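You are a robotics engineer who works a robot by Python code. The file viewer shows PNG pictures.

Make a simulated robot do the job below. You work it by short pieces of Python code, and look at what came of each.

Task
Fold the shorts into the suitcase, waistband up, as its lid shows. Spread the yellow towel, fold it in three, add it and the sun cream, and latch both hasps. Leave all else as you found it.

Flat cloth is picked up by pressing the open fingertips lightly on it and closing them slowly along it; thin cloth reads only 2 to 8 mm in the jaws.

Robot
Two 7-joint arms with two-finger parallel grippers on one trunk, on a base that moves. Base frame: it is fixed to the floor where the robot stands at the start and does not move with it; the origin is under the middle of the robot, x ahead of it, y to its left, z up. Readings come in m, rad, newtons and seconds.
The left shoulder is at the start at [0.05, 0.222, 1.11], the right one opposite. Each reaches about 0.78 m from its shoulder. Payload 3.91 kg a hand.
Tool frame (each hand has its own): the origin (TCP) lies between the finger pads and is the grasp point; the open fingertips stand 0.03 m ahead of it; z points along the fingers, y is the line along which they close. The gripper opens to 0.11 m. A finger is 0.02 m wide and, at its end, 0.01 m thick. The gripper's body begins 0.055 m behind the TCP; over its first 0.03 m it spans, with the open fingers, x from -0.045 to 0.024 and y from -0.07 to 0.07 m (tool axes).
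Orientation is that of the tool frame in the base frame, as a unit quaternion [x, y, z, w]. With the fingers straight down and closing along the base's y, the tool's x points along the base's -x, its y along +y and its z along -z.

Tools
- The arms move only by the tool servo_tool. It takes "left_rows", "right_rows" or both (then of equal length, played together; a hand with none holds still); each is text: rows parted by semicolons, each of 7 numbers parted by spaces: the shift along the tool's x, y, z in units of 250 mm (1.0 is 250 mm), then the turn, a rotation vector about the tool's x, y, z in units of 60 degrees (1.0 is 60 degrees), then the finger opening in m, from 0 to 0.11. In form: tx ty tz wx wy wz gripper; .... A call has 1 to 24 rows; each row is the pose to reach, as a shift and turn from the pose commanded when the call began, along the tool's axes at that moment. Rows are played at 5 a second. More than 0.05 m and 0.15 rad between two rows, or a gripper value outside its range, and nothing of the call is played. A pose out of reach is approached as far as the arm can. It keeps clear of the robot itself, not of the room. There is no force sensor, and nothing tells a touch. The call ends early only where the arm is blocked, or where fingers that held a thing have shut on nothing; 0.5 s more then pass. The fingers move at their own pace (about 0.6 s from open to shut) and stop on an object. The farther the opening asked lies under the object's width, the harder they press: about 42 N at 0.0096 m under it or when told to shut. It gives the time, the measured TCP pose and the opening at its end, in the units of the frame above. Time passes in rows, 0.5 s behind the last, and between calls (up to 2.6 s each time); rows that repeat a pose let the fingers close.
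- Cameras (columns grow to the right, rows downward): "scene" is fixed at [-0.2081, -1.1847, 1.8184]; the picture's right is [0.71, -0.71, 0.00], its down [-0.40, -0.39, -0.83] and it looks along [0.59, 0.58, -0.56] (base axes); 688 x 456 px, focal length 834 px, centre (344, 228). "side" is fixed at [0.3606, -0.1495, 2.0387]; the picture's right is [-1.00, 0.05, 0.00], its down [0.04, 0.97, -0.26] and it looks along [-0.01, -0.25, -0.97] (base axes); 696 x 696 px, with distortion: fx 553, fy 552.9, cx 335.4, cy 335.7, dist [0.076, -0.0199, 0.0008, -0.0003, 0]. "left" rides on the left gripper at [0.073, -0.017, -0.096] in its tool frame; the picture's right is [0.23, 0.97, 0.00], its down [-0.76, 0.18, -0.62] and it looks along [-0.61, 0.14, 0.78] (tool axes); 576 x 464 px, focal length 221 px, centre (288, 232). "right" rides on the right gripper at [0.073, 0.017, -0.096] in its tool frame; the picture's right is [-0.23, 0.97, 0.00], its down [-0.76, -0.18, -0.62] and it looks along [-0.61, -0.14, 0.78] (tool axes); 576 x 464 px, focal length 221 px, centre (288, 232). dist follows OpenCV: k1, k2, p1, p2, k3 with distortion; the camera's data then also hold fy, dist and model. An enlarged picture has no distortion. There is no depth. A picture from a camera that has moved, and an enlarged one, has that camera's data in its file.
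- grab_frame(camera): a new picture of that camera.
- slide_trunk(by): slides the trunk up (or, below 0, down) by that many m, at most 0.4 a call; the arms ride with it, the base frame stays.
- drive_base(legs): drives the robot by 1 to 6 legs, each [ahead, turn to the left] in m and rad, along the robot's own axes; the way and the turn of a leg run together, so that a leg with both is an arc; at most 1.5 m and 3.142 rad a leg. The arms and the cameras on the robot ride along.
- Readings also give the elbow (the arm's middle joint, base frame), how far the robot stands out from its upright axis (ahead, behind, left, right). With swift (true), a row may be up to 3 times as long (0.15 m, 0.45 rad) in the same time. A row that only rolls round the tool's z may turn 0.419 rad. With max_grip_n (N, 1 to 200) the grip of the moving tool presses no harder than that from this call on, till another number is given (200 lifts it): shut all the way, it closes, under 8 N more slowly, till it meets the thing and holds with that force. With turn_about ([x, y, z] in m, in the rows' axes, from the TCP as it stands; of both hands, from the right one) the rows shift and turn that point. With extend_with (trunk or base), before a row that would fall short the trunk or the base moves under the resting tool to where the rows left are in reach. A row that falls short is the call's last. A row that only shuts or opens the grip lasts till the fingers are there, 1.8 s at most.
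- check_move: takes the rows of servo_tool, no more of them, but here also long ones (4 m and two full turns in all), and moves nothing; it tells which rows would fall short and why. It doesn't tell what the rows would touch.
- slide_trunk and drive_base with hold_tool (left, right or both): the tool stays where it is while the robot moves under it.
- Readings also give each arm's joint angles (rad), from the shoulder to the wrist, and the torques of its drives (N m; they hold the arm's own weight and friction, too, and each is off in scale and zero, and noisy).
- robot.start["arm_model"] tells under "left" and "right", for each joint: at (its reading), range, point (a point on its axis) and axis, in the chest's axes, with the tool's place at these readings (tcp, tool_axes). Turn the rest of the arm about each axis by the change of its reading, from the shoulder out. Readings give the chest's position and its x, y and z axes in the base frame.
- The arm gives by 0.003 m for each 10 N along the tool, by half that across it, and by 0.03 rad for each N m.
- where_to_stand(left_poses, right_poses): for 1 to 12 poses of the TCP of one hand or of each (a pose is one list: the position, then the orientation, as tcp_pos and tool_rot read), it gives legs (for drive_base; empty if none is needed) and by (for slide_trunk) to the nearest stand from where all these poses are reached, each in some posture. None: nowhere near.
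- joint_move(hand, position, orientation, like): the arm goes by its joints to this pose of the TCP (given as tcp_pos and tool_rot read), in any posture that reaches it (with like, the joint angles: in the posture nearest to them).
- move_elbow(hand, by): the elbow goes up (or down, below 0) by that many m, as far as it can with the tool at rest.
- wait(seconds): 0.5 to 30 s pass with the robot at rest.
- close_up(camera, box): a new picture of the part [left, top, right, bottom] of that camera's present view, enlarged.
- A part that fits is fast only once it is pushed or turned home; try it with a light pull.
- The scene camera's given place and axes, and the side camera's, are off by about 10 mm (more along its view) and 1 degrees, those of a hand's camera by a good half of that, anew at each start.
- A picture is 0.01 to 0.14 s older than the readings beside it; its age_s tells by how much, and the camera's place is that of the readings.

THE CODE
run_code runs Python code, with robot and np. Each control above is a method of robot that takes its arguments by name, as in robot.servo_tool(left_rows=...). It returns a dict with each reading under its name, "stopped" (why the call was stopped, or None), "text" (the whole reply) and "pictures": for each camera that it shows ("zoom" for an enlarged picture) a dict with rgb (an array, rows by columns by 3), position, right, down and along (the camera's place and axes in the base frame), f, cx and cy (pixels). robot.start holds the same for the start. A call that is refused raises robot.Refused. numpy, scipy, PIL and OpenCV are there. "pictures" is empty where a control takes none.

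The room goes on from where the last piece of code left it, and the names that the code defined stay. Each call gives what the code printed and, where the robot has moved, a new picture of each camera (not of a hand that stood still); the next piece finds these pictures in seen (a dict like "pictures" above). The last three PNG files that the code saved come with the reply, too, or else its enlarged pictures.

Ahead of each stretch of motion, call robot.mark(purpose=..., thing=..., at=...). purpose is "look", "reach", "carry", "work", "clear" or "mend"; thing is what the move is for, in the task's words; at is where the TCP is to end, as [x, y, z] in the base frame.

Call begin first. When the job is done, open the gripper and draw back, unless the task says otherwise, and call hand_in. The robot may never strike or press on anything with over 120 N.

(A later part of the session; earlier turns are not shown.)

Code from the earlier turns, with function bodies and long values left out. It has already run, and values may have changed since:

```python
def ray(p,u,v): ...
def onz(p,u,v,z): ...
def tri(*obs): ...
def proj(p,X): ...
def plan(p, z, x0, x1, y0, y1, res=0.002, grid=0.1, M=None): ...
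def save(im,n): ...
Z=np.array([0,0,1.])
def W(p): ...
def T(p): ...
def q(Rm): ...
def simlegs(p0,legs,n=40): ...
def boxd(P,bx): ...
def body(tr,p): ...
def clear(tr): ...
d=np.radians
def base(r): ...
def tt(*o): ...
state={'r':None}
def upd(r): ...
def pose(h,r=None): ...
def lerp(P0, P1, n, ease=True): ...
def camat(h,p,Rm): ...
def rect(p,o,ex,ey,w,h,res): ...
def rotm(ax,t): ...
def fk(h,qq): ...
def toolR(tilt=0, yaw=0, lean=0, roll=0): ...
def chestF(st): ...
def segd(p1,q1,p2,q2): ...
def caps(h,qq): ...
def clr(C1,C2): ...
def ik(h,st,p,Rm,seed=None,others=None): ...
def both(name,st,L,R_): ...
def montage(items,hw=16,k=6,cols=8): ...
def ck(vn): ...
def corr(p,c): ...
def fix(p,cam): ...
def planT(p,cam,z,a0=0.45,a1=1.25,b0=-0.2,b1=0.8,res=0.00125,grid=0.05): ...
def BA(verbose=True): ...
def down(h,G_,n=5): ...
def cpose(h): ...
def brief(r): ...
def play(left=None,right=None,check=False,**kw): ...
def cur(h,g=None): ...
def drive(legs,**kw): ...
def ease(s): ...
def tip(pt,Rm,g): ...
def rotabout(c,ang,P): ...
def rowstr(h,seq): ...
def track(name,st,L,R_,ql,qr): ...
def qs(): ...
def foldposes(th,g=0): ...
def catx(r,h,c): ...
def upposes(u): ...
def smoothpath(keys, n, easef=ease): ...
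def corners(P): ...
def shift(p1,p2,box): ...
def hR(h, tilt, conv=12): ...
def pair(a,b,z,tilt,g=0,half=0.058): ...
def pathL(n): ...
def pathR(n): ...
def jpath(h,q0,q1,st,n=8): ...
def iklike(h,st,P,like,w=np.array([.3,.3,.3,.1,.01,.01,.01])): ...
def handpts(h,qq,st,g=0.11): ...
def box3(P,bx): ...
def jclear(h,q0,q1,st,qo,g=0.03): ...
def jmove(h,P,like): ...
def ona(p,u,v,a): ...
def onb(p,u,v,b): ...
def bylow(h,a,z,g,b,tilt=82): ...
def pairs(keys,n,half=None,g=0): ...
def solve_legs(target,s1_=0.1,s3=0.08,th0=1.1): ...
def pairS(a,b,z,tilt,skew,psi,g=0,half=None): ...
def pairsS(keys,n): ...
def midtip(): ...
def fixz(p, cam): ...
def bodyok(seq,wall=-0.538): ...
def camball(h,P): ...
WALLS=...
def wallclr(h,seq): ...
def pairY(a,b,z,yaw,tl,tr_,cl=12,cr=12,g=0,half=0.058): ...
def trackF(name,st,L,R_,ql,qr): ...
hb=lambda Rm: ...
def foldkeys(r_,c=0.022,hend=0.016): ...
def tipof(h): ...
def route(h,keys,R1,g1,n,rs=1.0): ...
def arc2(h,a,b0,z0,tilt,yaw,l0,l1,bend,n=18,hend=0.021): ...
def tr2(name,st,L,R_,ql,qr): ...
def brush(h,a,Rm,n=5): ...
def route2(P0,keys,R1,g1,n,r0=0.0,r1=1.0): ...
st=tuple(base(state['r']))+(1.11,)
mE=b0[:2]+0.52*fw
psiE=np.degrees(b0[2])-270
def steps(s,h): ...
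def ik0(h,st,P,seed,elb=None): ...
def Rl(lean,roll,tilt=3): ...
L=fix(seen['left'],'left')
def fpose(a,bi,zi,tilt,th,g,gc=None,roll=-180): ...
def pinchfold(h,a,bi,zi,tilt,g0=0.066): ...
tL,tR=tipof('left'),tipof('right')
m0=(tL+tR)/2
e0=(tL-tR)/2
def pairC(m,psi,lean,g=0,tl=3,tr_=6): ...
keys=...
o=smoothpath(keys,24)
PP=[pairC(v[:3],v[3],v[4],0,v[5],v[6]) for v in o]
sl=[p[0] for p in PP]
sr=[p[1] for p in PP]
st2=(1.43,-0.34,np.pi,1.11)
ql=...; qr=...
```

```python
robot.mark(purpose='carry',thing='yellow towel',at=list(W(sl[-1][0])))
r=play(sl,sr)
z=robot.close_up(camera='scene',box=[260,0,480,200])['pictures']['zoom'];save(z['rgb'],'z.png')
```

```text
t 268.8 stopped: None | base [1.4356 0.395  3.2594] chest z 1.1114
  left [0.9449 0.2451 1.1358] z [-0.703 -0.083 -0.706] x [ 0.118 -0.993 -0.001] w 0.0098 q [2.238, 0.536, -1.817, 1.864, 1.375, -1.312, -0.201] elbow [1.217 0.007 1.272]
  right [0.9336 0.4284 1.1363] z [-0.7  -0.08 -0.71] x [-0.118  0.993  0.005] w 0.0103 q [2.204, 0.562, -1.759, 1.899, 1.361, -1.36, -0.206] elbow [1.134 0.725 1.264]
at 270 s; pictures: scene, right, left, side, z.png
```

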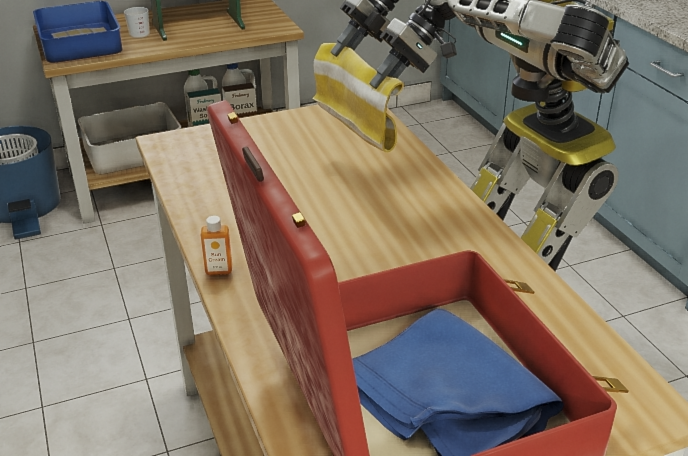

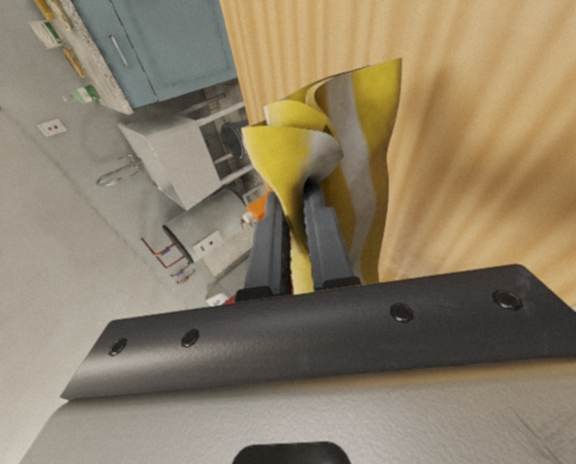

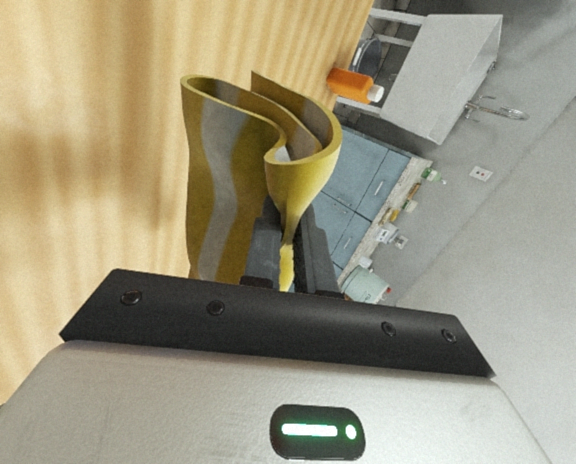

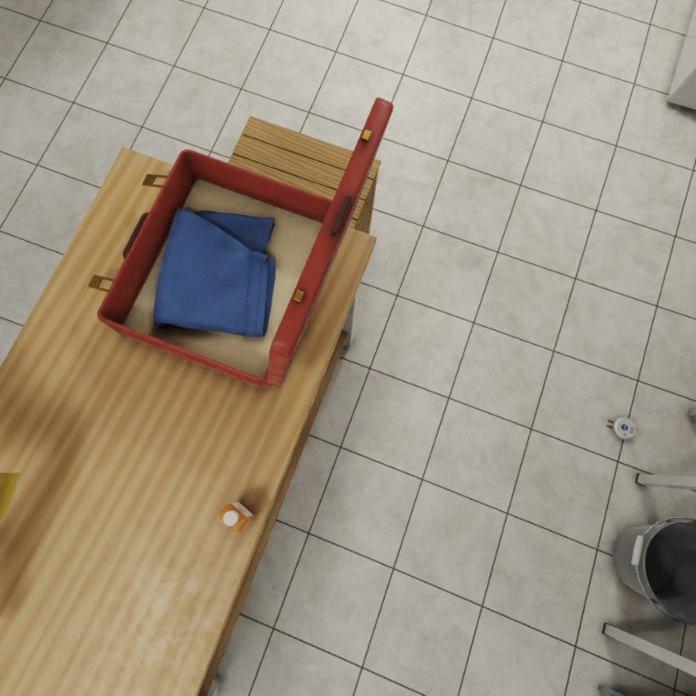

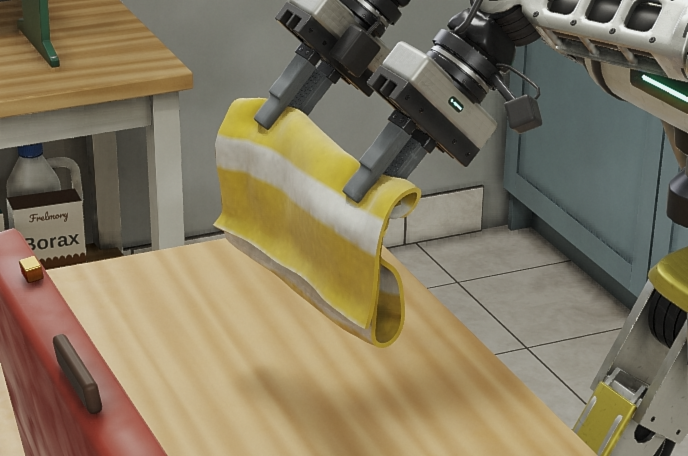

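```python
for s1,s3 in((0,0),(-0.05,0.05),(-0.08,0.08)):
    lg=solve_legs((1.435,-0.335,np.pi),s1,s3,1.3);tr=simlegs(base(state['r']),lg)
    print(np.round(lg,3).tolist(),'amin',np.array(tr)[:,0].min().round(3),clear(tr))
print({k:v for k,v in state['r'].items() if 'stand' in k or 'out' in k or 'extent' in k});print(state['r']['text'][:1500])
```

```text
[[0.0, 1.452], [0.73, 0.0], [0.0, -1.57]] amin 1.435 {'lid': 0.261, 'table': -0.018, 't2': 0.781, 'mop': 1.406, 'cab': 0.293, 'behind': 1.712}
[[-0.05, 1.454], [0.732, 0.0], [0.05, -1.572]] amin 1.435 {'lid': 0.283, 'table': -0.006, 't2': 0.781, 'mop': 1.403, 'cab': 0.261, 'behind': 1.724}
[[-0.08, 1.455], [0.734, 0.0], [0.08, -1.573]] amin 1.435 {'lid': 0.283, 'table': -0.001, 't2': 0.781, 'mop': 1.402, 'cab': 0.241, 'behind': 1.729}
{"left joints allow a turn about the tool's z of": [2.793, -3.316], "right joints allow a turn about the tool's z of": [3.316, -2.793], 'stands out': [0.54, 0.29, 0.42, 0.43]}
time: 268.8
left_tcp_pos: [0.9656, -0.1436, 1.1358]
left_tool_rot: [-0.555, 0.739, 0.307, -0.23]
left_width: 0.0098
left_joint angles: [2.238, 0.536, -1.817, 1.864, 1.375, -1.312, -0.201]
left_joint torques: [13.39, -0.89, 4.5, -2.71, -1.0, -0.05, -0.01]
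left_elbow: [1.123, -0.469, 1.272]
right_tcp_pos: [1.0268, 0.0295, 1.1363]
right_tool_rot: [0.739, 0.556, -0.227, -0.306]
right_width: 0.0103
right_joint angles: [2.204, 0.562, -1.759, 1.899, 1.361, -1.36, -0.206]
right_joint torques: [10.77, 0.43, 5.45, -3.59, -0.64, 0.04, 0.12]
right_elbow: [1.327, 0.224, 1.264]
left joints allow a turn about the tool's z of: [2.793, -3.316]
right joints allow a turn about the tool's z of: [3.316, -2.793]
trunk travel left (down, up): [-0.353, 0.129]
robot x, y, heading: [1.4758, -0.1973, 2.858]
stands out: [0.54, 0.29, 0.42, 0.43]
chest position: [1.4759, -0.2004, 1.1114]
chest axes: [[-0.9587, 0.2843, -0.0002], [-0.2843, -0.9587, 0.0001], [-0.0002, 0.0002, 1.0]]
at 270 s; pictures: none, as the robot has not moved
```

```python
lg=solve_legs((1.433,-0.335,np.pi),-0.08,0.08,1.3)
robot.mark(purpose='carry',thing='yellow towel',at=list(W(np.array([0.93,-0.43,1.135]))))
r=drive(lg)
```

```text
t 281.0 stopped: None | base [ 1.4201 -0.3248  3.1364] chest z 1.1113
  left [ 0.9152 -0.4119  1.1358] z [-0.71   0.004 -0.704] x [-0.    -1.    -0.005] w 0.0095 q [2.234, 0.539, -1.813, 1.868, 1.372, -1.311, -0.195] elbow [ 1.157 -0.68   1.271]
  right [ 0.9253 -0.2283  1.1361] z [-0.706  0.001 -0.708] x [-0.001  1.     0.003] w 0.0098 q [2.201, 0.564, -1.758, 1.901, 1.358, -1.36, -0.206] elbow [1.158 0.043 1.263]
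at 281 s; pictures: scene, right, left, side
```

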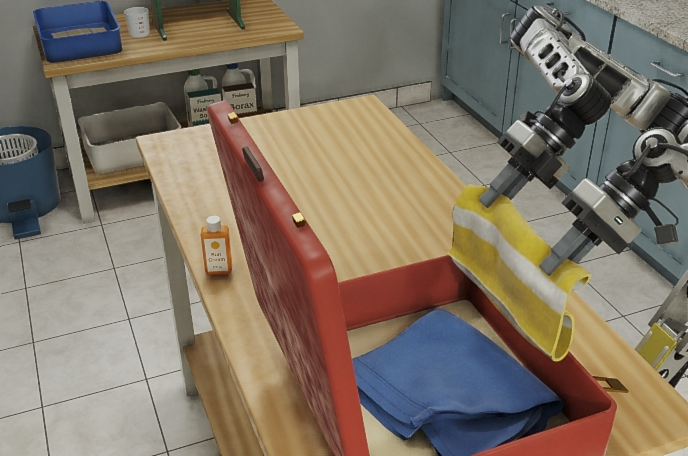

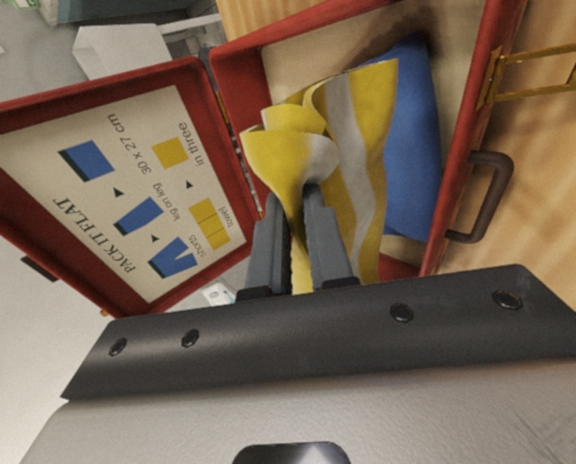

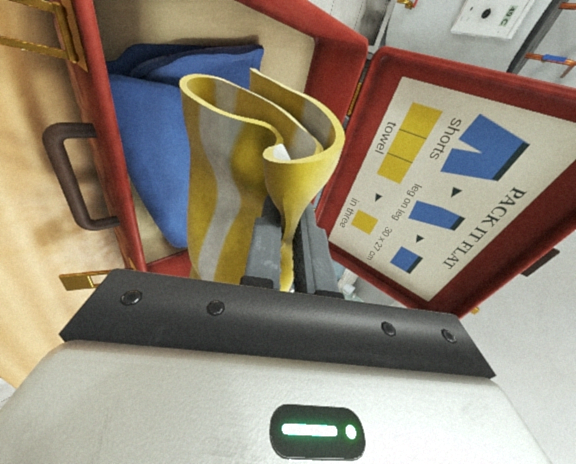

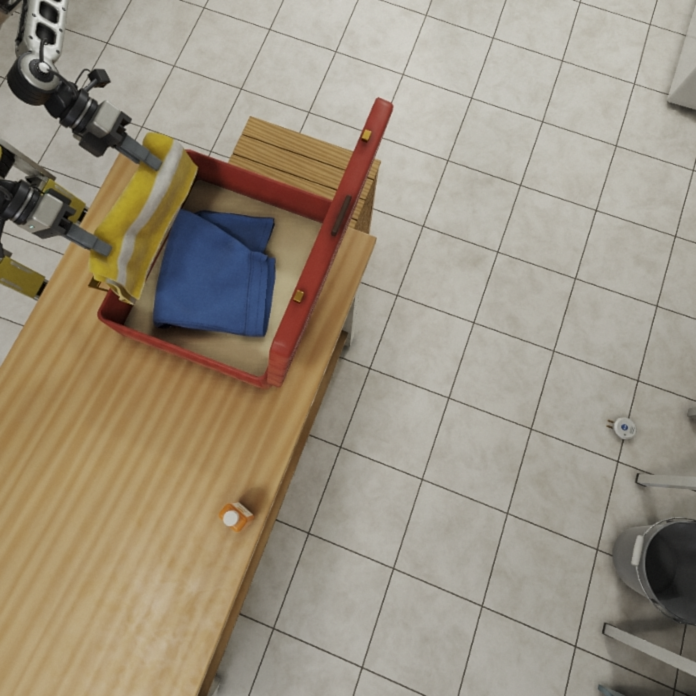

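```python
L=fix(seen['left'],'left');Rr=fix(seen['right'],'right');S=fix(seen['scene'],'scene');D=fix(seen['side'],'side')
print('fold1 -b end',tt((L,186,77),(S,558,360)))
print('flap corner -b',tt((L,252,69),(S,551,357)))
print('flap corner +b',tt((Rr,401,59),(S,452,252),(D,135,301)))
print(tipof('left'),tipof('right'))
save(planT(seen['side'],'side',0.885,0.55,1.05,-0.6,-0.08,0.0007),'p.png')
z=robot.close_up(camera='scene',box=[420,160,640,380])['pictures']['zoom'];save(z['rgb'],'z.png')
```

```text
fold1 -b end (array([ 0.8981, -0.4624,  0.99  ]), [0.0002, 0.0002])
flap corner -b (array([ 0.8656, -0.4814,  1.0258]), [0.0023, 0.0023])
flap corner +b (array([ 0.8897, -0.1792,  0.983 ]), [0.0152, 0.0141, 0.0127])
[ 0.8939 -0.4118  1.1147] [ 0.9041 -0.2283  1.1149]
at 282 s; pictures: p.png, z.png
```

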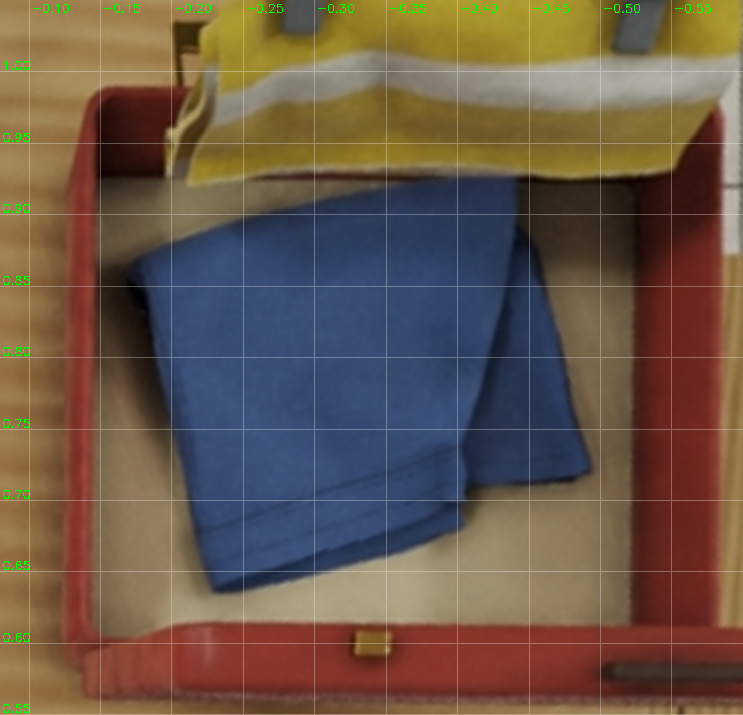

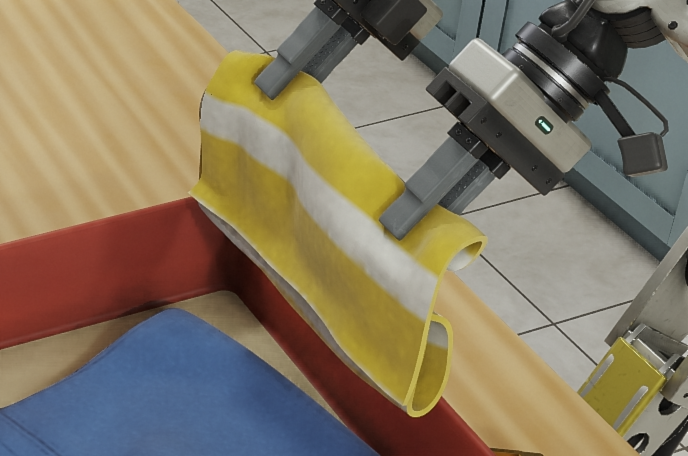

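```python
mc=(tipof('left')+tipof('right'))/2
keys=[(0,[*mc,-90.3,-45]),(0.2,[0.80,-0.319,1.095,-90,-49]),(0.4,[0.715,-0.318,1.055,-90,-53]),(0.52,[0.703,-0.318,1.018,-90,-52]),(0.64,[0.728,-0.318,0.995,-90,-49]),(0.76,[0.775,-0.318,0.968,-90,-43]),(0.88,[0.812,-0.318,0.937,-90,-35]),(1,[0.830,-0.318,0.911,-90,-27])]
o=smoothpath(keys,24);PP=[pairC(v[:3],v[3],v[4],0,0,0) for v in o];sl=[p[0] for p in PP];sr=[p[1] for p in PP]
print(steps(sl,'left'),steps(sr,'right'));wl,wr=wallclr('left',sl),wallclr('right',sr);print(wl,wr,WALLS)
if play(sl,sr,check=True) and min(wl,wr)>0.008:
    robot.mark(purpose='carry',thing='yellow towel',at=list(W(sl[-1][0])))
    r=play(sl,sr)
    z=robot.close_up(camera='scene',box=[330,200,630,456])['pictures']['zoom'];save(z['rgb'],'z.png')
```

```text
(np.float64(0.026), 0.051) (np.float64(0.026), 0.051)
0.013 0.0028 [(0.583, 0.95, -0.141, -0.13, 0.85, 0.957), (0.583, 0.95, -0.55, -0.539, 0.85, 0.957), (0.939, 0.95, -0.55, -0.13, 0.85, 0.957), (0.583, 0.595, -0.55, -0.13, 0.85, 0.957)]
every row is in reach
at 282 s; pictures: scene, side
```

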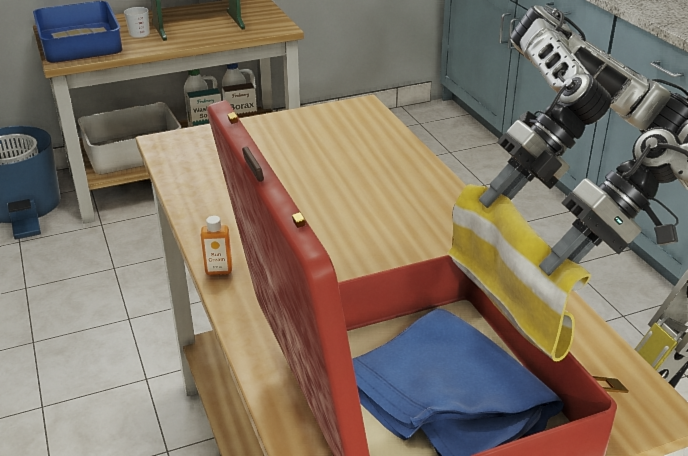

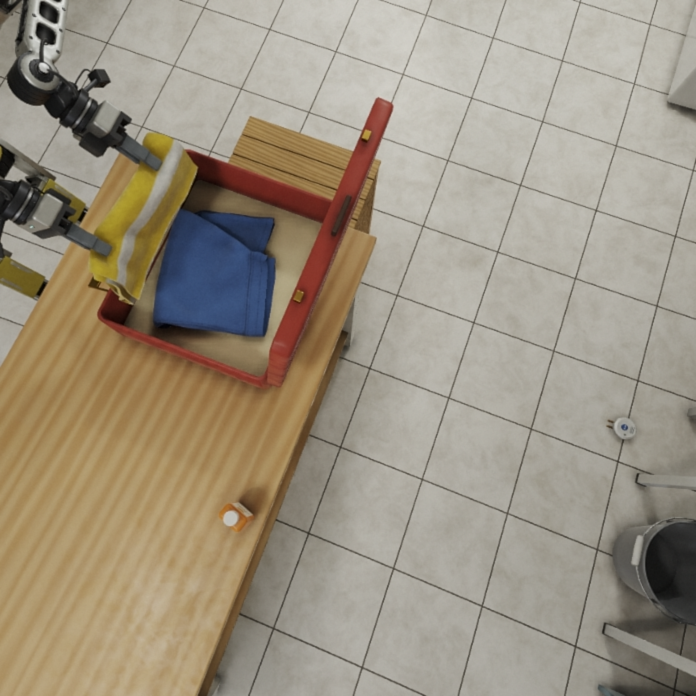

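```python
keys=[(0,[*mc,-90.3,-45]),(0.2,[0.80,-0.319,1.095,-90,-49]),(0.4,[0.712,-0.318,1.055,-90,-53]),(0.52,[0.700,-0.318,1.018,-90,-52]),(0.64,[0.725,-0.318,0.995,-90,-48]),(0.76,[0.772,-0.318,0.968,-90,-39]),(0.88,[0.808,-0.318,0.937,-90,-28]),(1,[0.826,-0.318,0.911,-90,-18])]
o=smoothpath(keys,24);PP=[pairC(v[:3],v[3],v[4],0,0,0) for v in o];sl=[p[0] for p in PP];sr=[p[1] for p in PP]
print(steps(sl,'left'),steps(sr,'right'));wl,wr=wallclr('left',sl),wallclr('right',sr);print(wl,wr)
if play(sl,sr,check=True) and min(wl,wr)>0.010:
    robot.mark(purpose='carry',thing='yellow towel',at=list(W(sl[-1][0])))
    r=play(sl,sr)
    z=robot.close_up(camera='scene',box=[330,200,630,456])['pictures']['zoom'];save(z['rgb'],'z.png')
```

```text
(np.float64(0.027), 0.071) (np.float64(0.027), 0.071)
0.0286 0.0199
every row is in reach
t 287.1 stopped: None | base [ 1.4201 -0.3248  3.1364] chest z 1.1122
  left [ 0.8295 -0.4092  0.9399] z [-0.312 -0.002 -0.95 ] x [ 0.002 -1.     0.002] w 0.0095 q [1.768, 0.312, -1.878, 1.241, 1.569, -1.213, -0.618] elbow [ 1.084 -0.617  1.163]
  right [ 0.8404 -0.2259  0.9398] z [-0.31  -0.003 -0.951] x [ 0.002  1.    -0.004] w 0.0096 q [1.747, 0.36, -1.827, 1.307, 1.524, -1.241, -0.6] elbow [ 1.091 -0.013  1.157]
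at 287 s; pictures: scene, right, left, side, z.png
```

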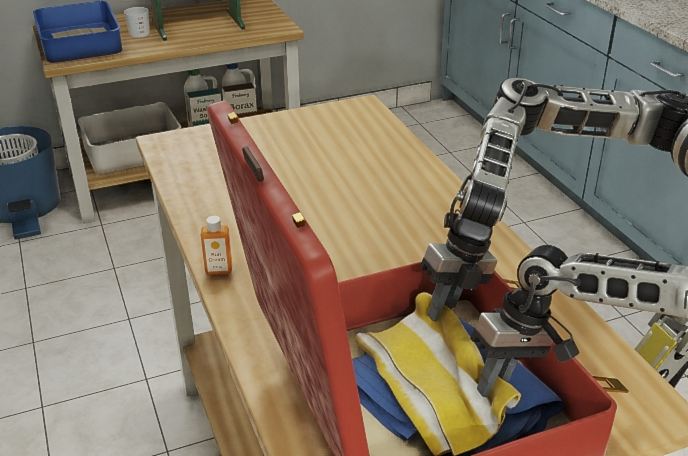

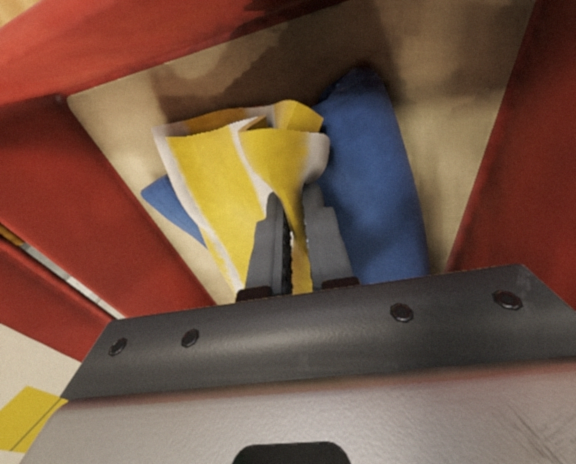

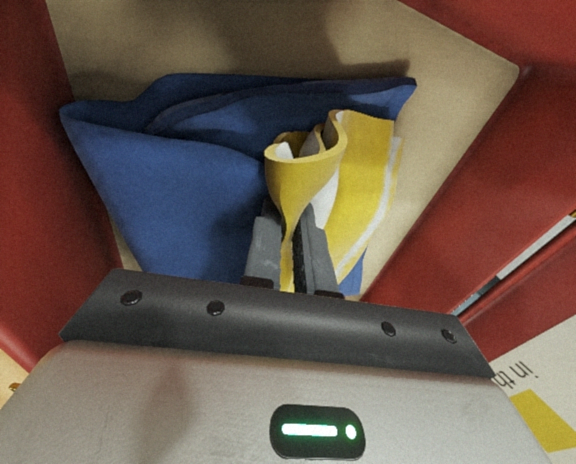

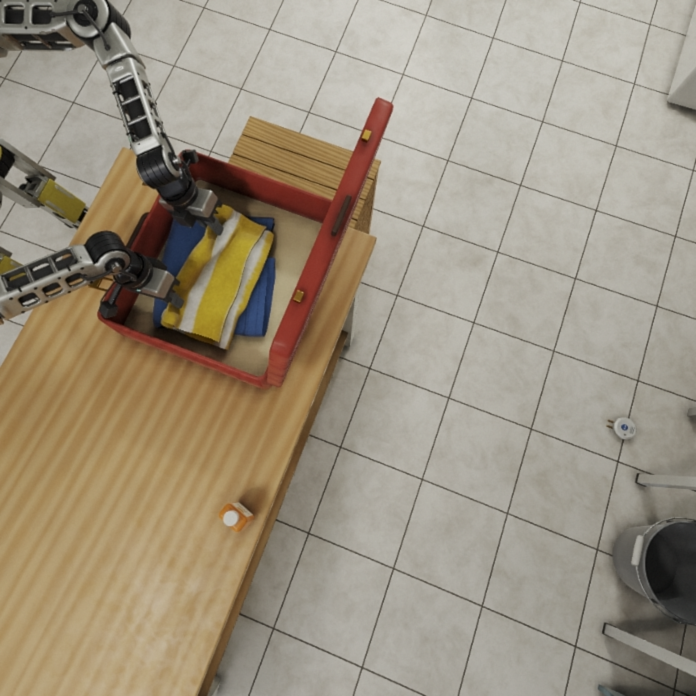

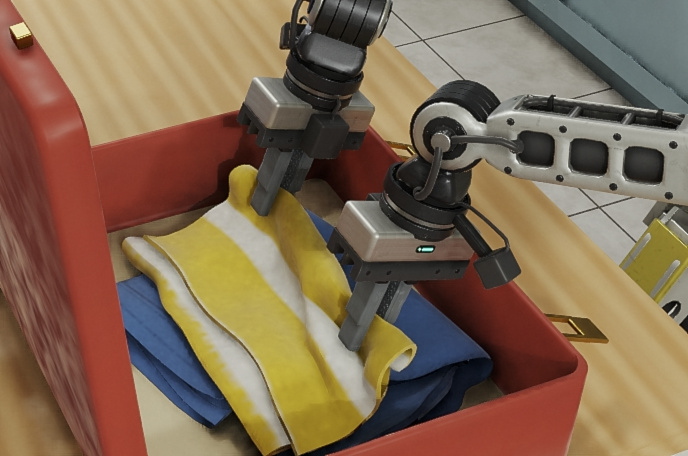

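```python
L=fix(seen['left'],'left');Rr=fix(seen['right'],'right');S=fix(seen['scene'],'scene');D=fix(seen['side'],'side')
print('fold1 +b end',tt((Rr,152,129),(S,356,336),(D,226,349)))
print('shorts front corner -b',tt((L,61,106),(S,562,401),(D,177,210)))
print('shorts front corner +b',tt((Rr,365,68),(S,440,309),(D,155,322)))
save(planT(seen['side'],'side',0.89,0.55,1.05,-0.6,-0.08,0.0007),'p.png')
z=robot.close_up(camera='left',box=[220,70,440,280])['pictures']['zoom'];save(z['rgb'],'z.png')
```

```text
fold1 +b end (array([ 0.7037, -0.1775,  0.8713]), [0.0006, 0.0002, 0.0007])
shorts front corner -b (array([ 0.939 , -0.4413,  0.8696]), [0.002, 0.0016, 0.0013])
shorts front corner +b (array([ 0.8691, -0.1738,  0.8753]), [0.004, 0.0021, 0.0045])
at 287 s; pictures: p.png, z.png
```

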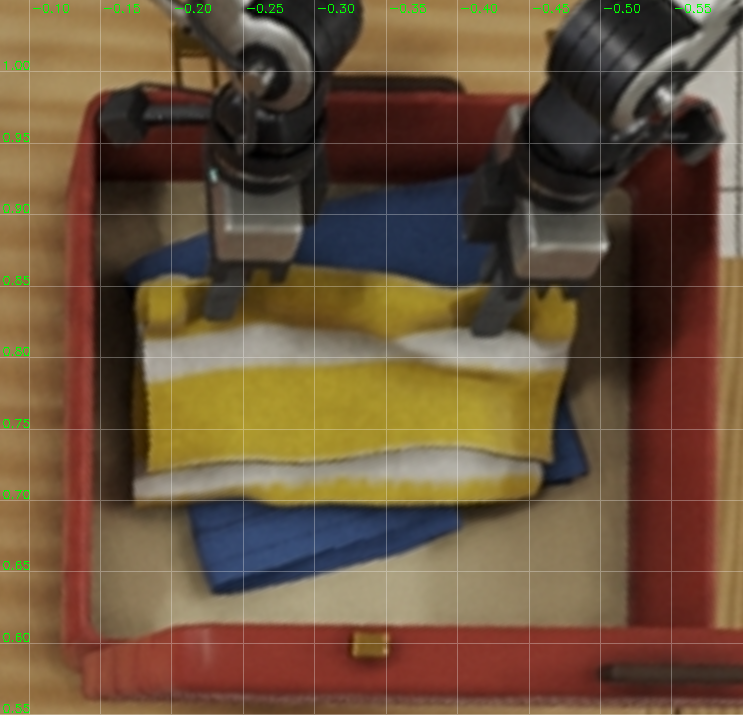

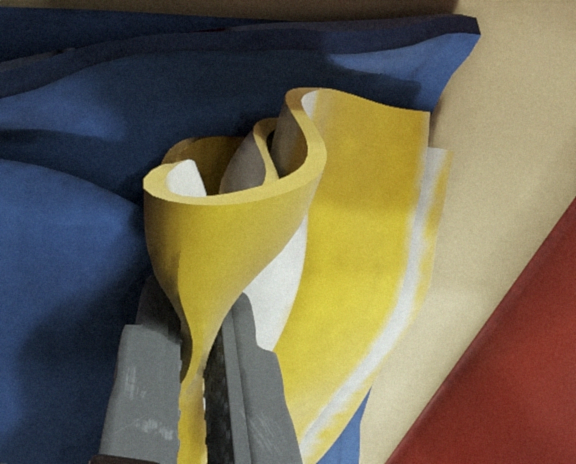

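```python
sl=[];sr=[]
for a_,z_,ln,g,dl in[(0.832,0.905,-18,0,0.004),(0.837,0.901,-17,0,0.007),(0.843,0.900,-15,0.020,0.008),(0.853,0.901,-13,0.030,0.008),(0.866,0.903,-11,0.032,0.008),(0.877,0.908,-10,0.032,0.008),(0.882,0.925,-10,0.032,0.008),(0.884,0.955,-12,0.032,0.008),(0.886,0.985,-15,0.032,0.008)]:
    A,B=pairC([a_,-0.318,z_],-90,ln,g,0,0);sl.append((A[0]+[dl,0,0],A[1],g));sr.append(B)
wl,wr=wallclr('left',sl),wallclr('right',sr);print(wl,wr)
if play(sl,sr,check=True) and min(wl,wr)>0.008:
    robot.mark(purpose='clear',thing='yellow towel',at=list(W(sl[-1][0])))
    r=play(sl,sr)
    z=robot.close_up(camera='scene',box=[330,200,630,456])['pictures']['zoom'];save(z['rgb'],'z.png')
```

```text
0.0079 0.0069
every row is in reach
at 287 s; pictures: scene, side
```

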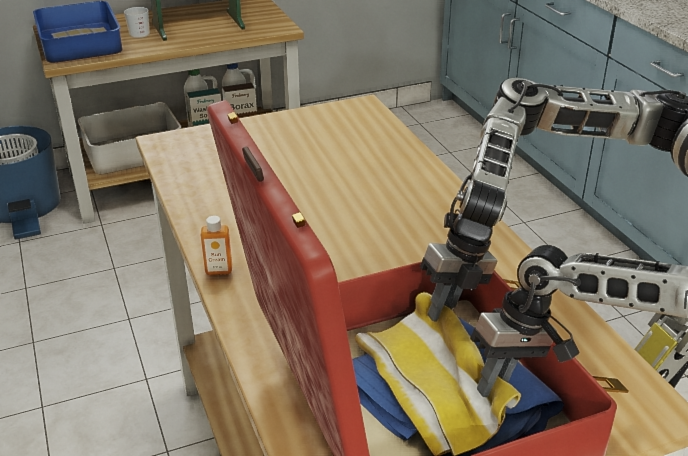

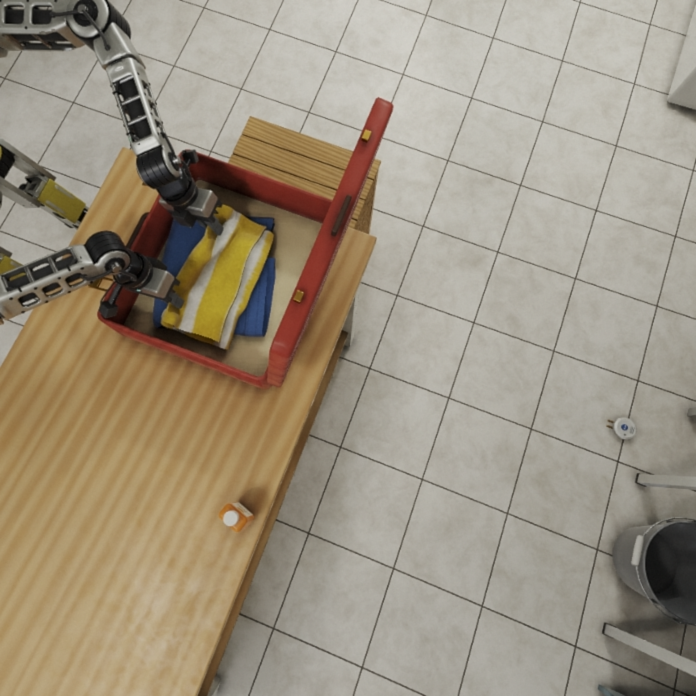

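```python
sl=[];sr=[]
for a_,z_,ln,g,dl in[(0.832,0.905,-16,0,0.004),(0.837,0.901,-14,0,0.007),(0.843,0.900,-11,0.020,0.008),(0.852,0.901,-8,0.030,0.008),(0.863,0.903,-6,0.031,0.008),(0.872,0.909,-6,0.031,0.008),(0.876,0.926,-7,0.031,0.008),(0.878,0.955,-10,0.031,0.008),(0.882,0.985,-15,0.031,0.008)]:
    A,B=pairC([a_,-0.318,z_],-90,ln,g,0,0);sl.append((A[0]+[dl,0,0],A[1],g));sr.append(B)
wl,wr=wallclr('left',sl),wallclr('right',sr);print(wl,wr)
if play(sl,sr,check=True) and min(wl,wr)>0.010:
    robot.mark(purpose='clear',thing='yellow towel',at=list(W(sl[-1][0])))
    r=play(sl,sr)
    z=robot.close_up(camera='scene',box=[330,200,630,456])['pictures']['zoom'];save(z['rgb'],'z.png')
```

```text
0.0151 0.0126
every row is in reach
t 289.7 stopped: None | base [ 1.42   -0.3249  3.1364] chest z 1.1114
  left [ 0.8927 -0.4098  1.0138] z [-0.257 -0.001 -0.966] x [-0.001 -1.     0.001] w 0.0297 q [1.939, 0.417, -1.813, 1.494, 1.684, -1.382, -0.511] elbow [ 1.107 -0.647  1.208]
  right [ 0.8942 -0.2257  1.0137] z [-0.261  0.001 -0.965] x [0.001 1.    0.001] w 0.0305 q [1.916, 0.442, -1.78, 1.508, 1.658, -1.401, -0.524] elbow [1.11  0.011 1.201]
at 290 s; pictures: scene, right, left, side, z.png
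```

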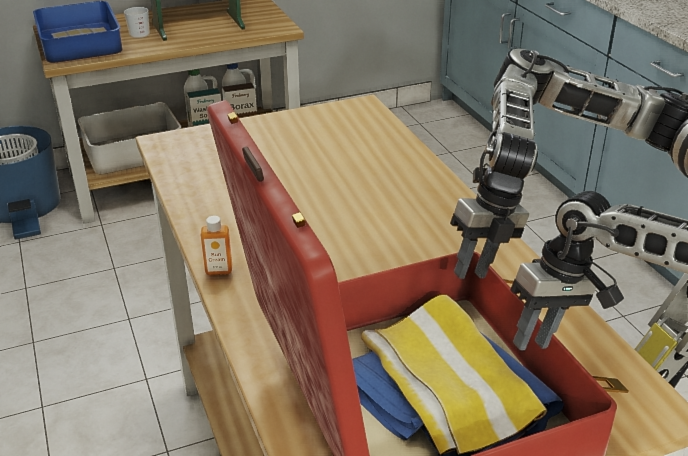

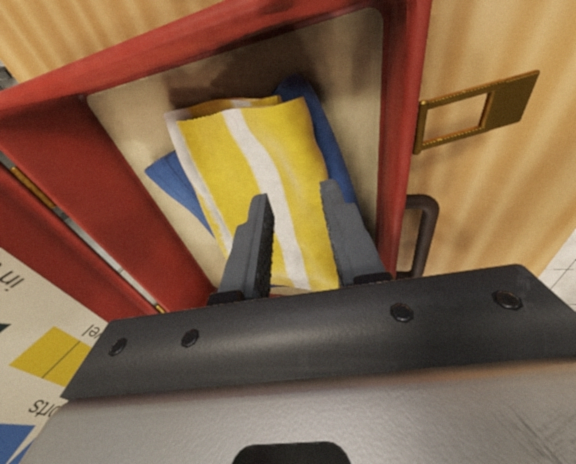

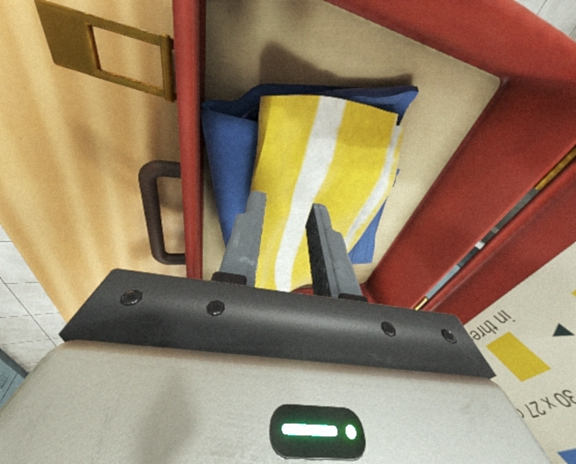

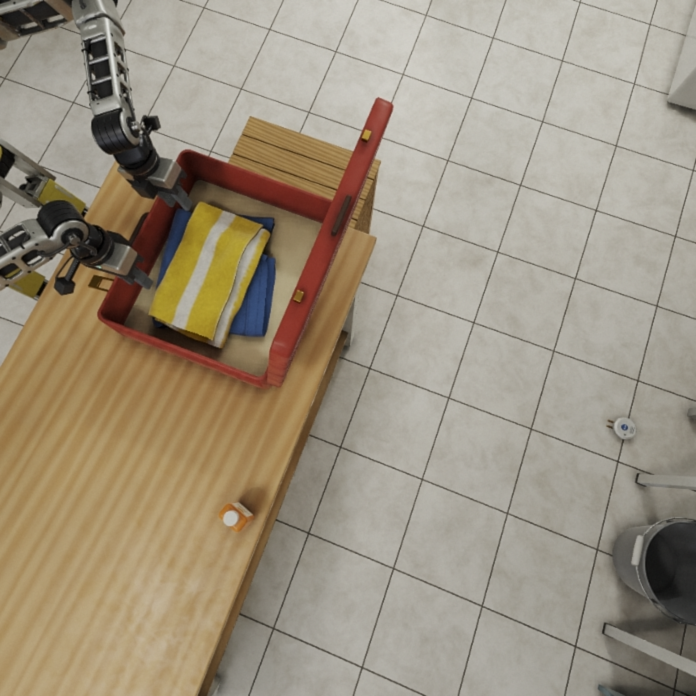

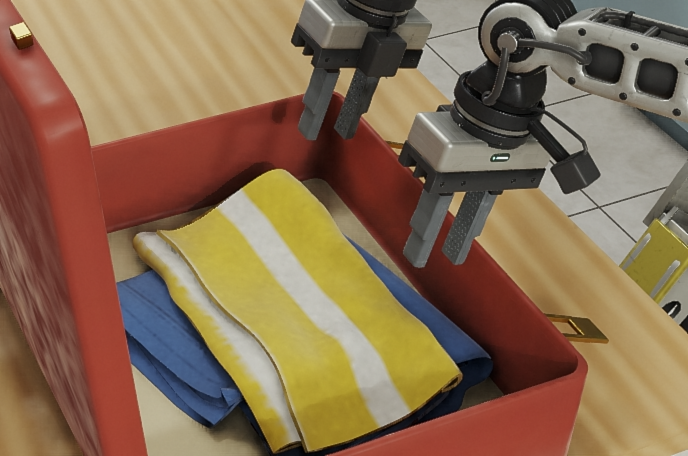

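```python
HS={k:seen[k] for k in seen}
save(planT(seen['side'],'side',0.89,0.55,1.05,-0.6,-0.08,0.0007),'p.png')
zl=robot.close_up(camera='left',box=[20,0,220,130])['pictures']['zoom'];zr=robot.close_up(camera='right',box=[380,50,560,170])['pictures']['zoom']
save(np.vstack([zl['rgb'],zr['rgb']]),'h.png');print(zl['rgb'].shape,zr['rgb'].shape)
zs=robot.close_up(camera='side',box=[196,476,276,556])['pictures']['zoom'];zc=robot.close_up(camera='scene',box=[160,205,270,285])['pictures']['zoom']
print(zs['rgb'].shape,zc['rgb'].shape)
im=np.zeros((max(zs['rgb'].shape[0],zc['rgb'].shape[0]),zs['rgb'].shape[1]+zc['rgb'].shape[1],3),np.uint8);im[:zs['rgb'].shape[0],:zs['rgb'].shape[1]]=zs['rgb'];im[:zc['rgb'].shape[0],zs['rgb'].shape[1]:]=zc['rgb'];save(im,'b.png')
```

```text
(464, 576, 3) (464, 576, 3)
(696, 696, 3) (456, 688, 3)
at 290 s; pictures: p.png, h.png, b.png
```

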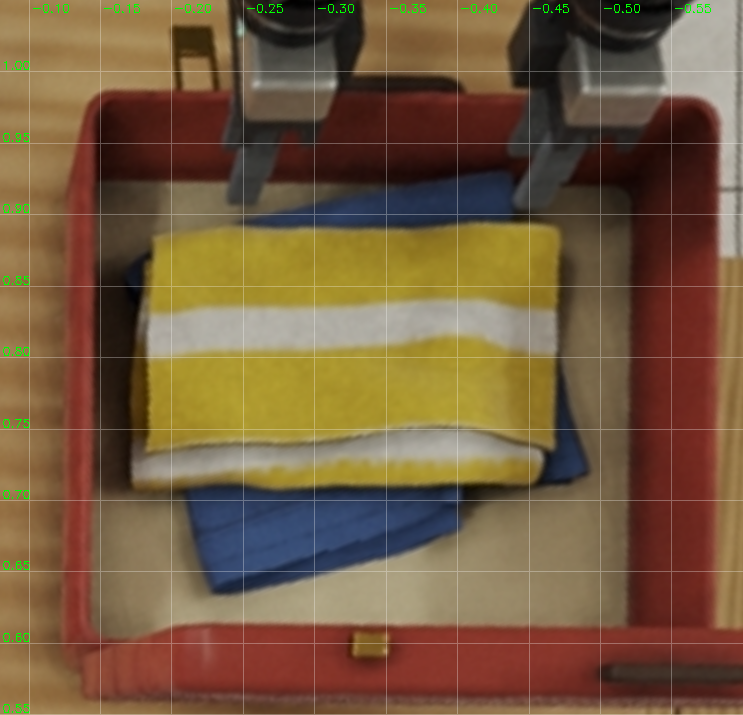

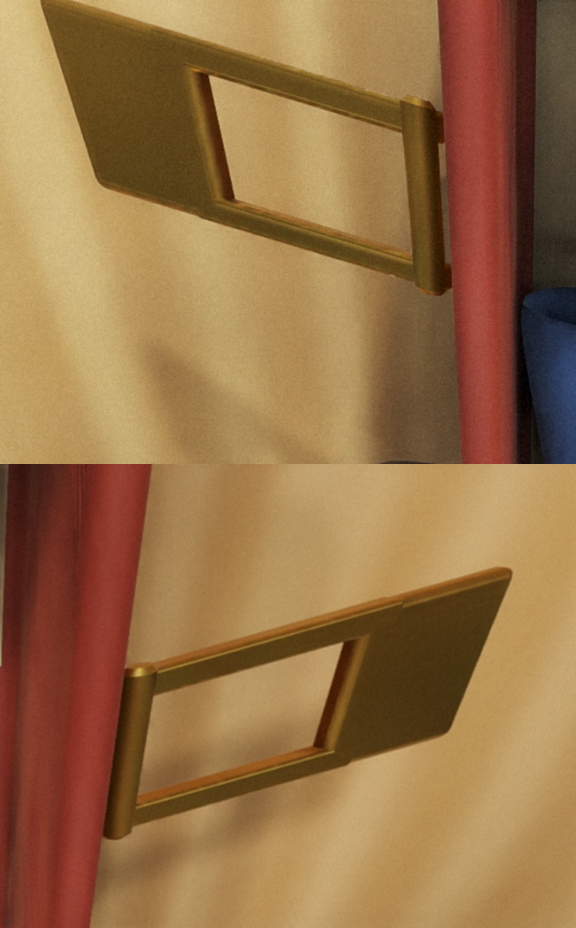

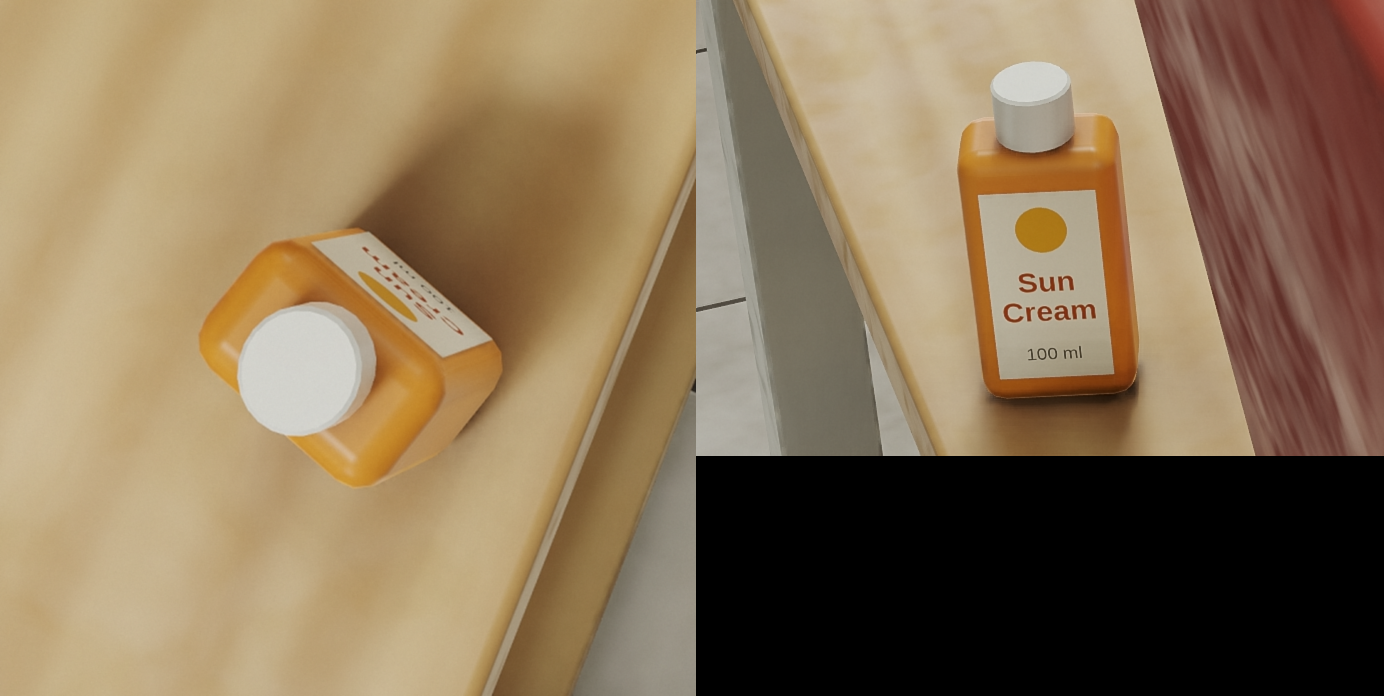

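```python
ZS=fix(zs,'side');ZC=fix(zc,'scene');ZL=fix(zl,'left');ZR=fix(zr,'right')
print('cap top',tt((ZS,300,371),(ZC,1030-696,82)))
print('label top right(scene)',tt((ZS,312,241),(ZC,1095-696,190)))
print('label top left',tt((ZS,443,357),(ZC,978-696,195)))
print('label bot right',tt((ZS,367,232),(ZC,1114-696,374)))
print('label bot left',tt((ZS,492,340),(ZC,1000-696,379)))
for u,v in[(190,338),(283,228),(455,375),(358,497)]: print('shoulder',T(onz(ZS,u,v,0.945)).round(4))
zs2=robot.close_up(camera='scene',box=[570,360,650,410])['pictures']['zoom'];zs3=robot.close_up(camera='side',box=[70,260,130,310])['pictures']['zoom']
save(zs2['rgb'],'z.png');save(zs3['rgb'],'z2.png')
z4=robot.close_up(camera='scene',box=[200,90,340,240])['pictures']['zoom'];save(z4['rgb'],'z3.png')
```

```text
cap top (array([0.5435, 0.1249, 0.9685]), [0.0005, 0.0005])
label top right(scene) (array([0.5564, 0.103 , 0.9361]), [0.0005, 0.0005])
label top left (array([0.5204, 0.1152, 0.9361]), [0.0006, 0.0006])
label bot right (array([0.5566, 0.1036, 0.8606]), [0.0007, 0.0007])
label bot left (array([0.5203, 0.1155, 0.8608]), [0.0006, 0.0006])
shoulder [0.5722 0.1296 0.945 ]
shoulder [0.5625 0.1018 0.945 ]
shoulder [0.516  0.1167 0.945 ]
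shoulder [0.5258 0.1467 0.945 ]
at 290 s; pictures: z.png, z2.png, z3.png
```

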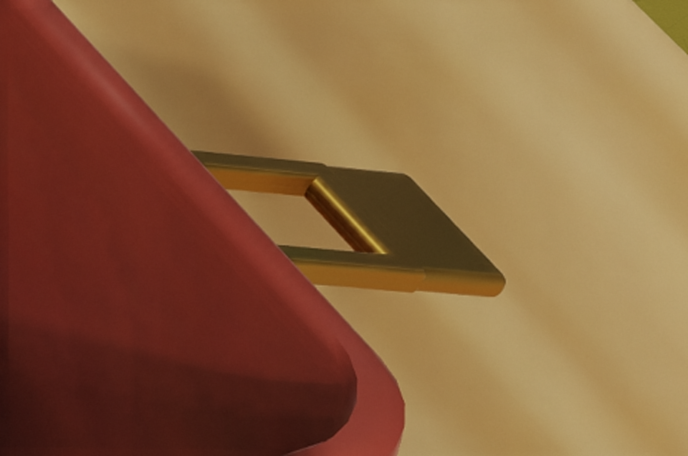

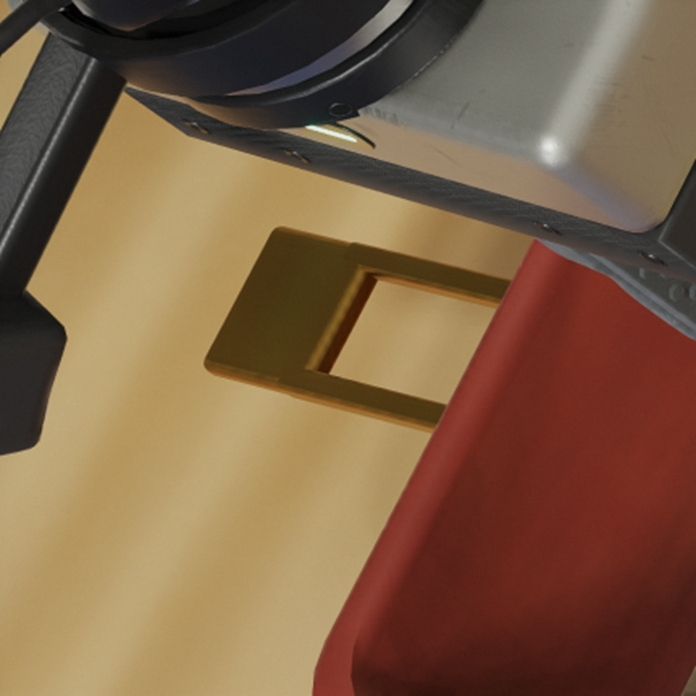

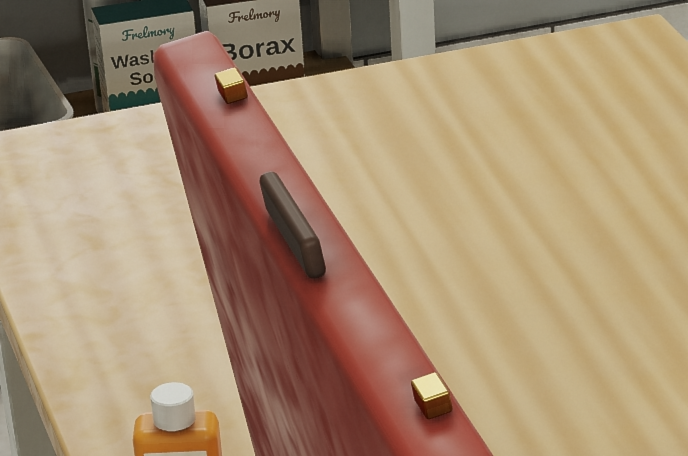

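```python
Z2=fix(zs2,'scene');Z3=fix(zs3,'side');Z4=fix(z4,'scene')
print('L hasp tip -b',tt((ZL,43,2),(Z2,505,279)));print('L hasp tip +b',tt((ZL,100,185),(Z2,408,174)))
print('L hasp bar -b',tt((ZL,188,68),(Z2,380,253)));print('L hasp bar +b',tt((ZL,216,203),(Z2,318,177)))
print('R hasp tip +b',tt((ZR,513,571-464),(Z3,204,364)));print('R hasp tip -b',tt((ZR,447,735-464),(Z3,276,227)))
print('R bar',tt((ZR,368,637-464),(Z3,305,370)),tt((ZR,333,752-464),(Z3,358,266)))
for nm,P,u,v,b in[('Lpiv',ZL,417,101,-0.483),('Lpiv',ZL,430,292,-0.453),('Rpiv',ZR,141,668-464,-0.19),('Rpiv',ZR,117,835-464,-0.22)]: print(nm,onb(P,u,v,b))
z5=robot.close_up(camera='side',box=[260,90,420,330])['pictures']['zoom'];save(z5['rgb'],'z.png')
```

```text
L hasp tip -b (array([ 1.0249, -0.4828,  0.8995]), [0.0003, 0.0003])
L hasp tip +b (array([ 1.0255, -0.4545,  0.8994]), [0.0005, 0.0005])
L hasp bar -b (array([ 0.9991, -0.479 ,  0.9123]), [0.0004, 0.0004])
L hasp bar +b (array([ 1.0012, -0.4576,  0.9107]), [0.0006, 0.0006])
R hasp tip +b (array([ 1.0389, -0.2015,  0.8782]), [0.0001, 0.0001])
R hasp tip -b (array([ 1.0288, -0.2269,  0.8968]), [0.0004, 0.0004])
R bar (array([ 1.0042, -0.2016,  0.9091]), [0.0001, 0.0001]) (array([ 1.0037, -0.2226,  0.9102]), [0.0002, 0.0002])
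Lpiv [ 0.9663 -0.483   0.8649]
Lpiv [ 0.9577 -0.453   0.9349]
Rpiv [ 0.9569 -0.19    0.9516]
Rpiv [ 0.9577 -0.22    0.9472]
at 290 s; pictures: z.png
```

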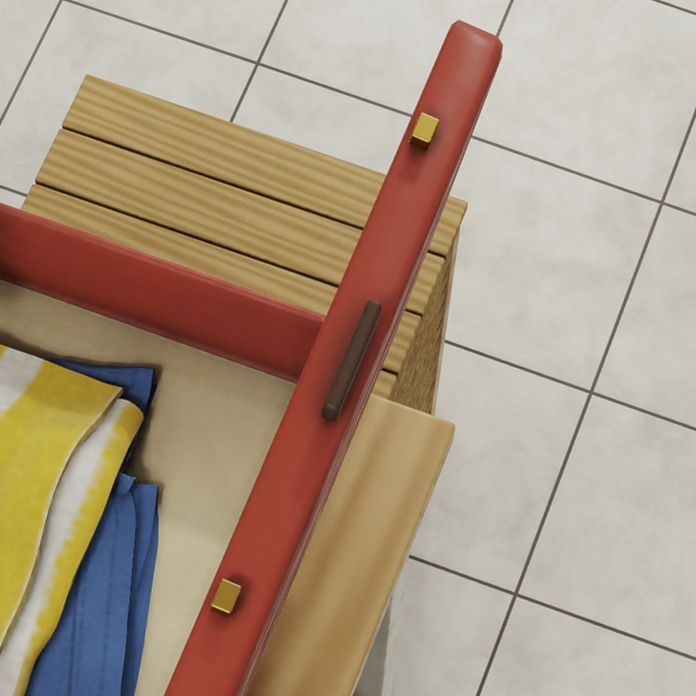

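```python
Z5=fix(z5,'side')
print('catch -b top',tt((Z4,429,386),(Z5,425,127)));print('catch +b top',tt((Z4,229,77),(Z5,225,595)))
print('tab top -b',tt((Z4,313,248),(Z5,374,303)));print('tab top +b',tt((Z4,268,176),(Z5,329,412)))
print('lid corner +b inner',tt((fix(HS['scene'],'scene'),222,100),(fix(HS['side'],'side'),275,343)))
print('lid corner -b inner',tt((fix(HS['scene'],'scene'),330,257),(fix(HS['side'],'side'),378,99)))
# hinge from hand cams
Lh=fix(HS['left'],'left');Rh=fix(HS['right'],'right')
print('hinge',ona(Lh,555,172,0.583),ona(Lh,422,303,0.583),ona(Rh,32,184,0.583),ona(Rh,159,308,0.583))
print('hinge tri',tt((Lh,555,172),(Rh,159,308)),tt((Lh,422,303),(Rh,32,184)))
print('front wall outer',[T(onz(Lh,u,v,0.956)).round(4) for u,v in[(172,10),(180,150),(188,270)]],[T(onz(Rh,u,v,0.956)).round(4) for u,v in[(428,20),(410,160),(396,270)]])
```

```text
catch -b top (array([ 0.514 , -0.4667,  1.336 ]), [0.0004, 0.0004])
catch +b top (array([ 0.517 , -0.206 ,  1.3365]), [0.0008, 0.0008])
tab top -b (array([ 0.5039, -0.3657,  1.34  ]), [0.0004, 0.0004])
tab top +b (array([ 0.5043, -0.3053,  1.3405]), [0.0002, 0.0002])
lid corner +b inner (array([ 0.5223, -0.1365,  1.327 ]), [0.0011, 0.0011])
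lid corner -b inner (array([ 0.5214, -0.5353,  1.326 ]), [0.0018, 0.0018])
hinge [ 0.583  -0.4622  0.9649] [ 0.583  -0.2187  0.9644] [ 0.583  -0.202   0.9601] [ 0.583  -0.4463  0.9625]
hinge tri (array([ 0.5653, -0.4609,  0.9568]), [0.0011, 0.0011]) (array([ 0.5649, -0.2043,  0.9551]), [0.002, 0.002])
front wall outer [array([ 0.9508, -0.4942,  0.956 ]), array([ 0.951 , -0.4314,  0.956 ]), array([ 0.9504, -0.3218,  0.956 ])] [array([ 0.9534, -0.1576,  0.956 ]), array([ 0.9531, -0.2201,  0.956 ]), array([ 0.9528, -0.3214,  0.956 ])]
at 290 s; pictures: none, as the robot has not moved
```

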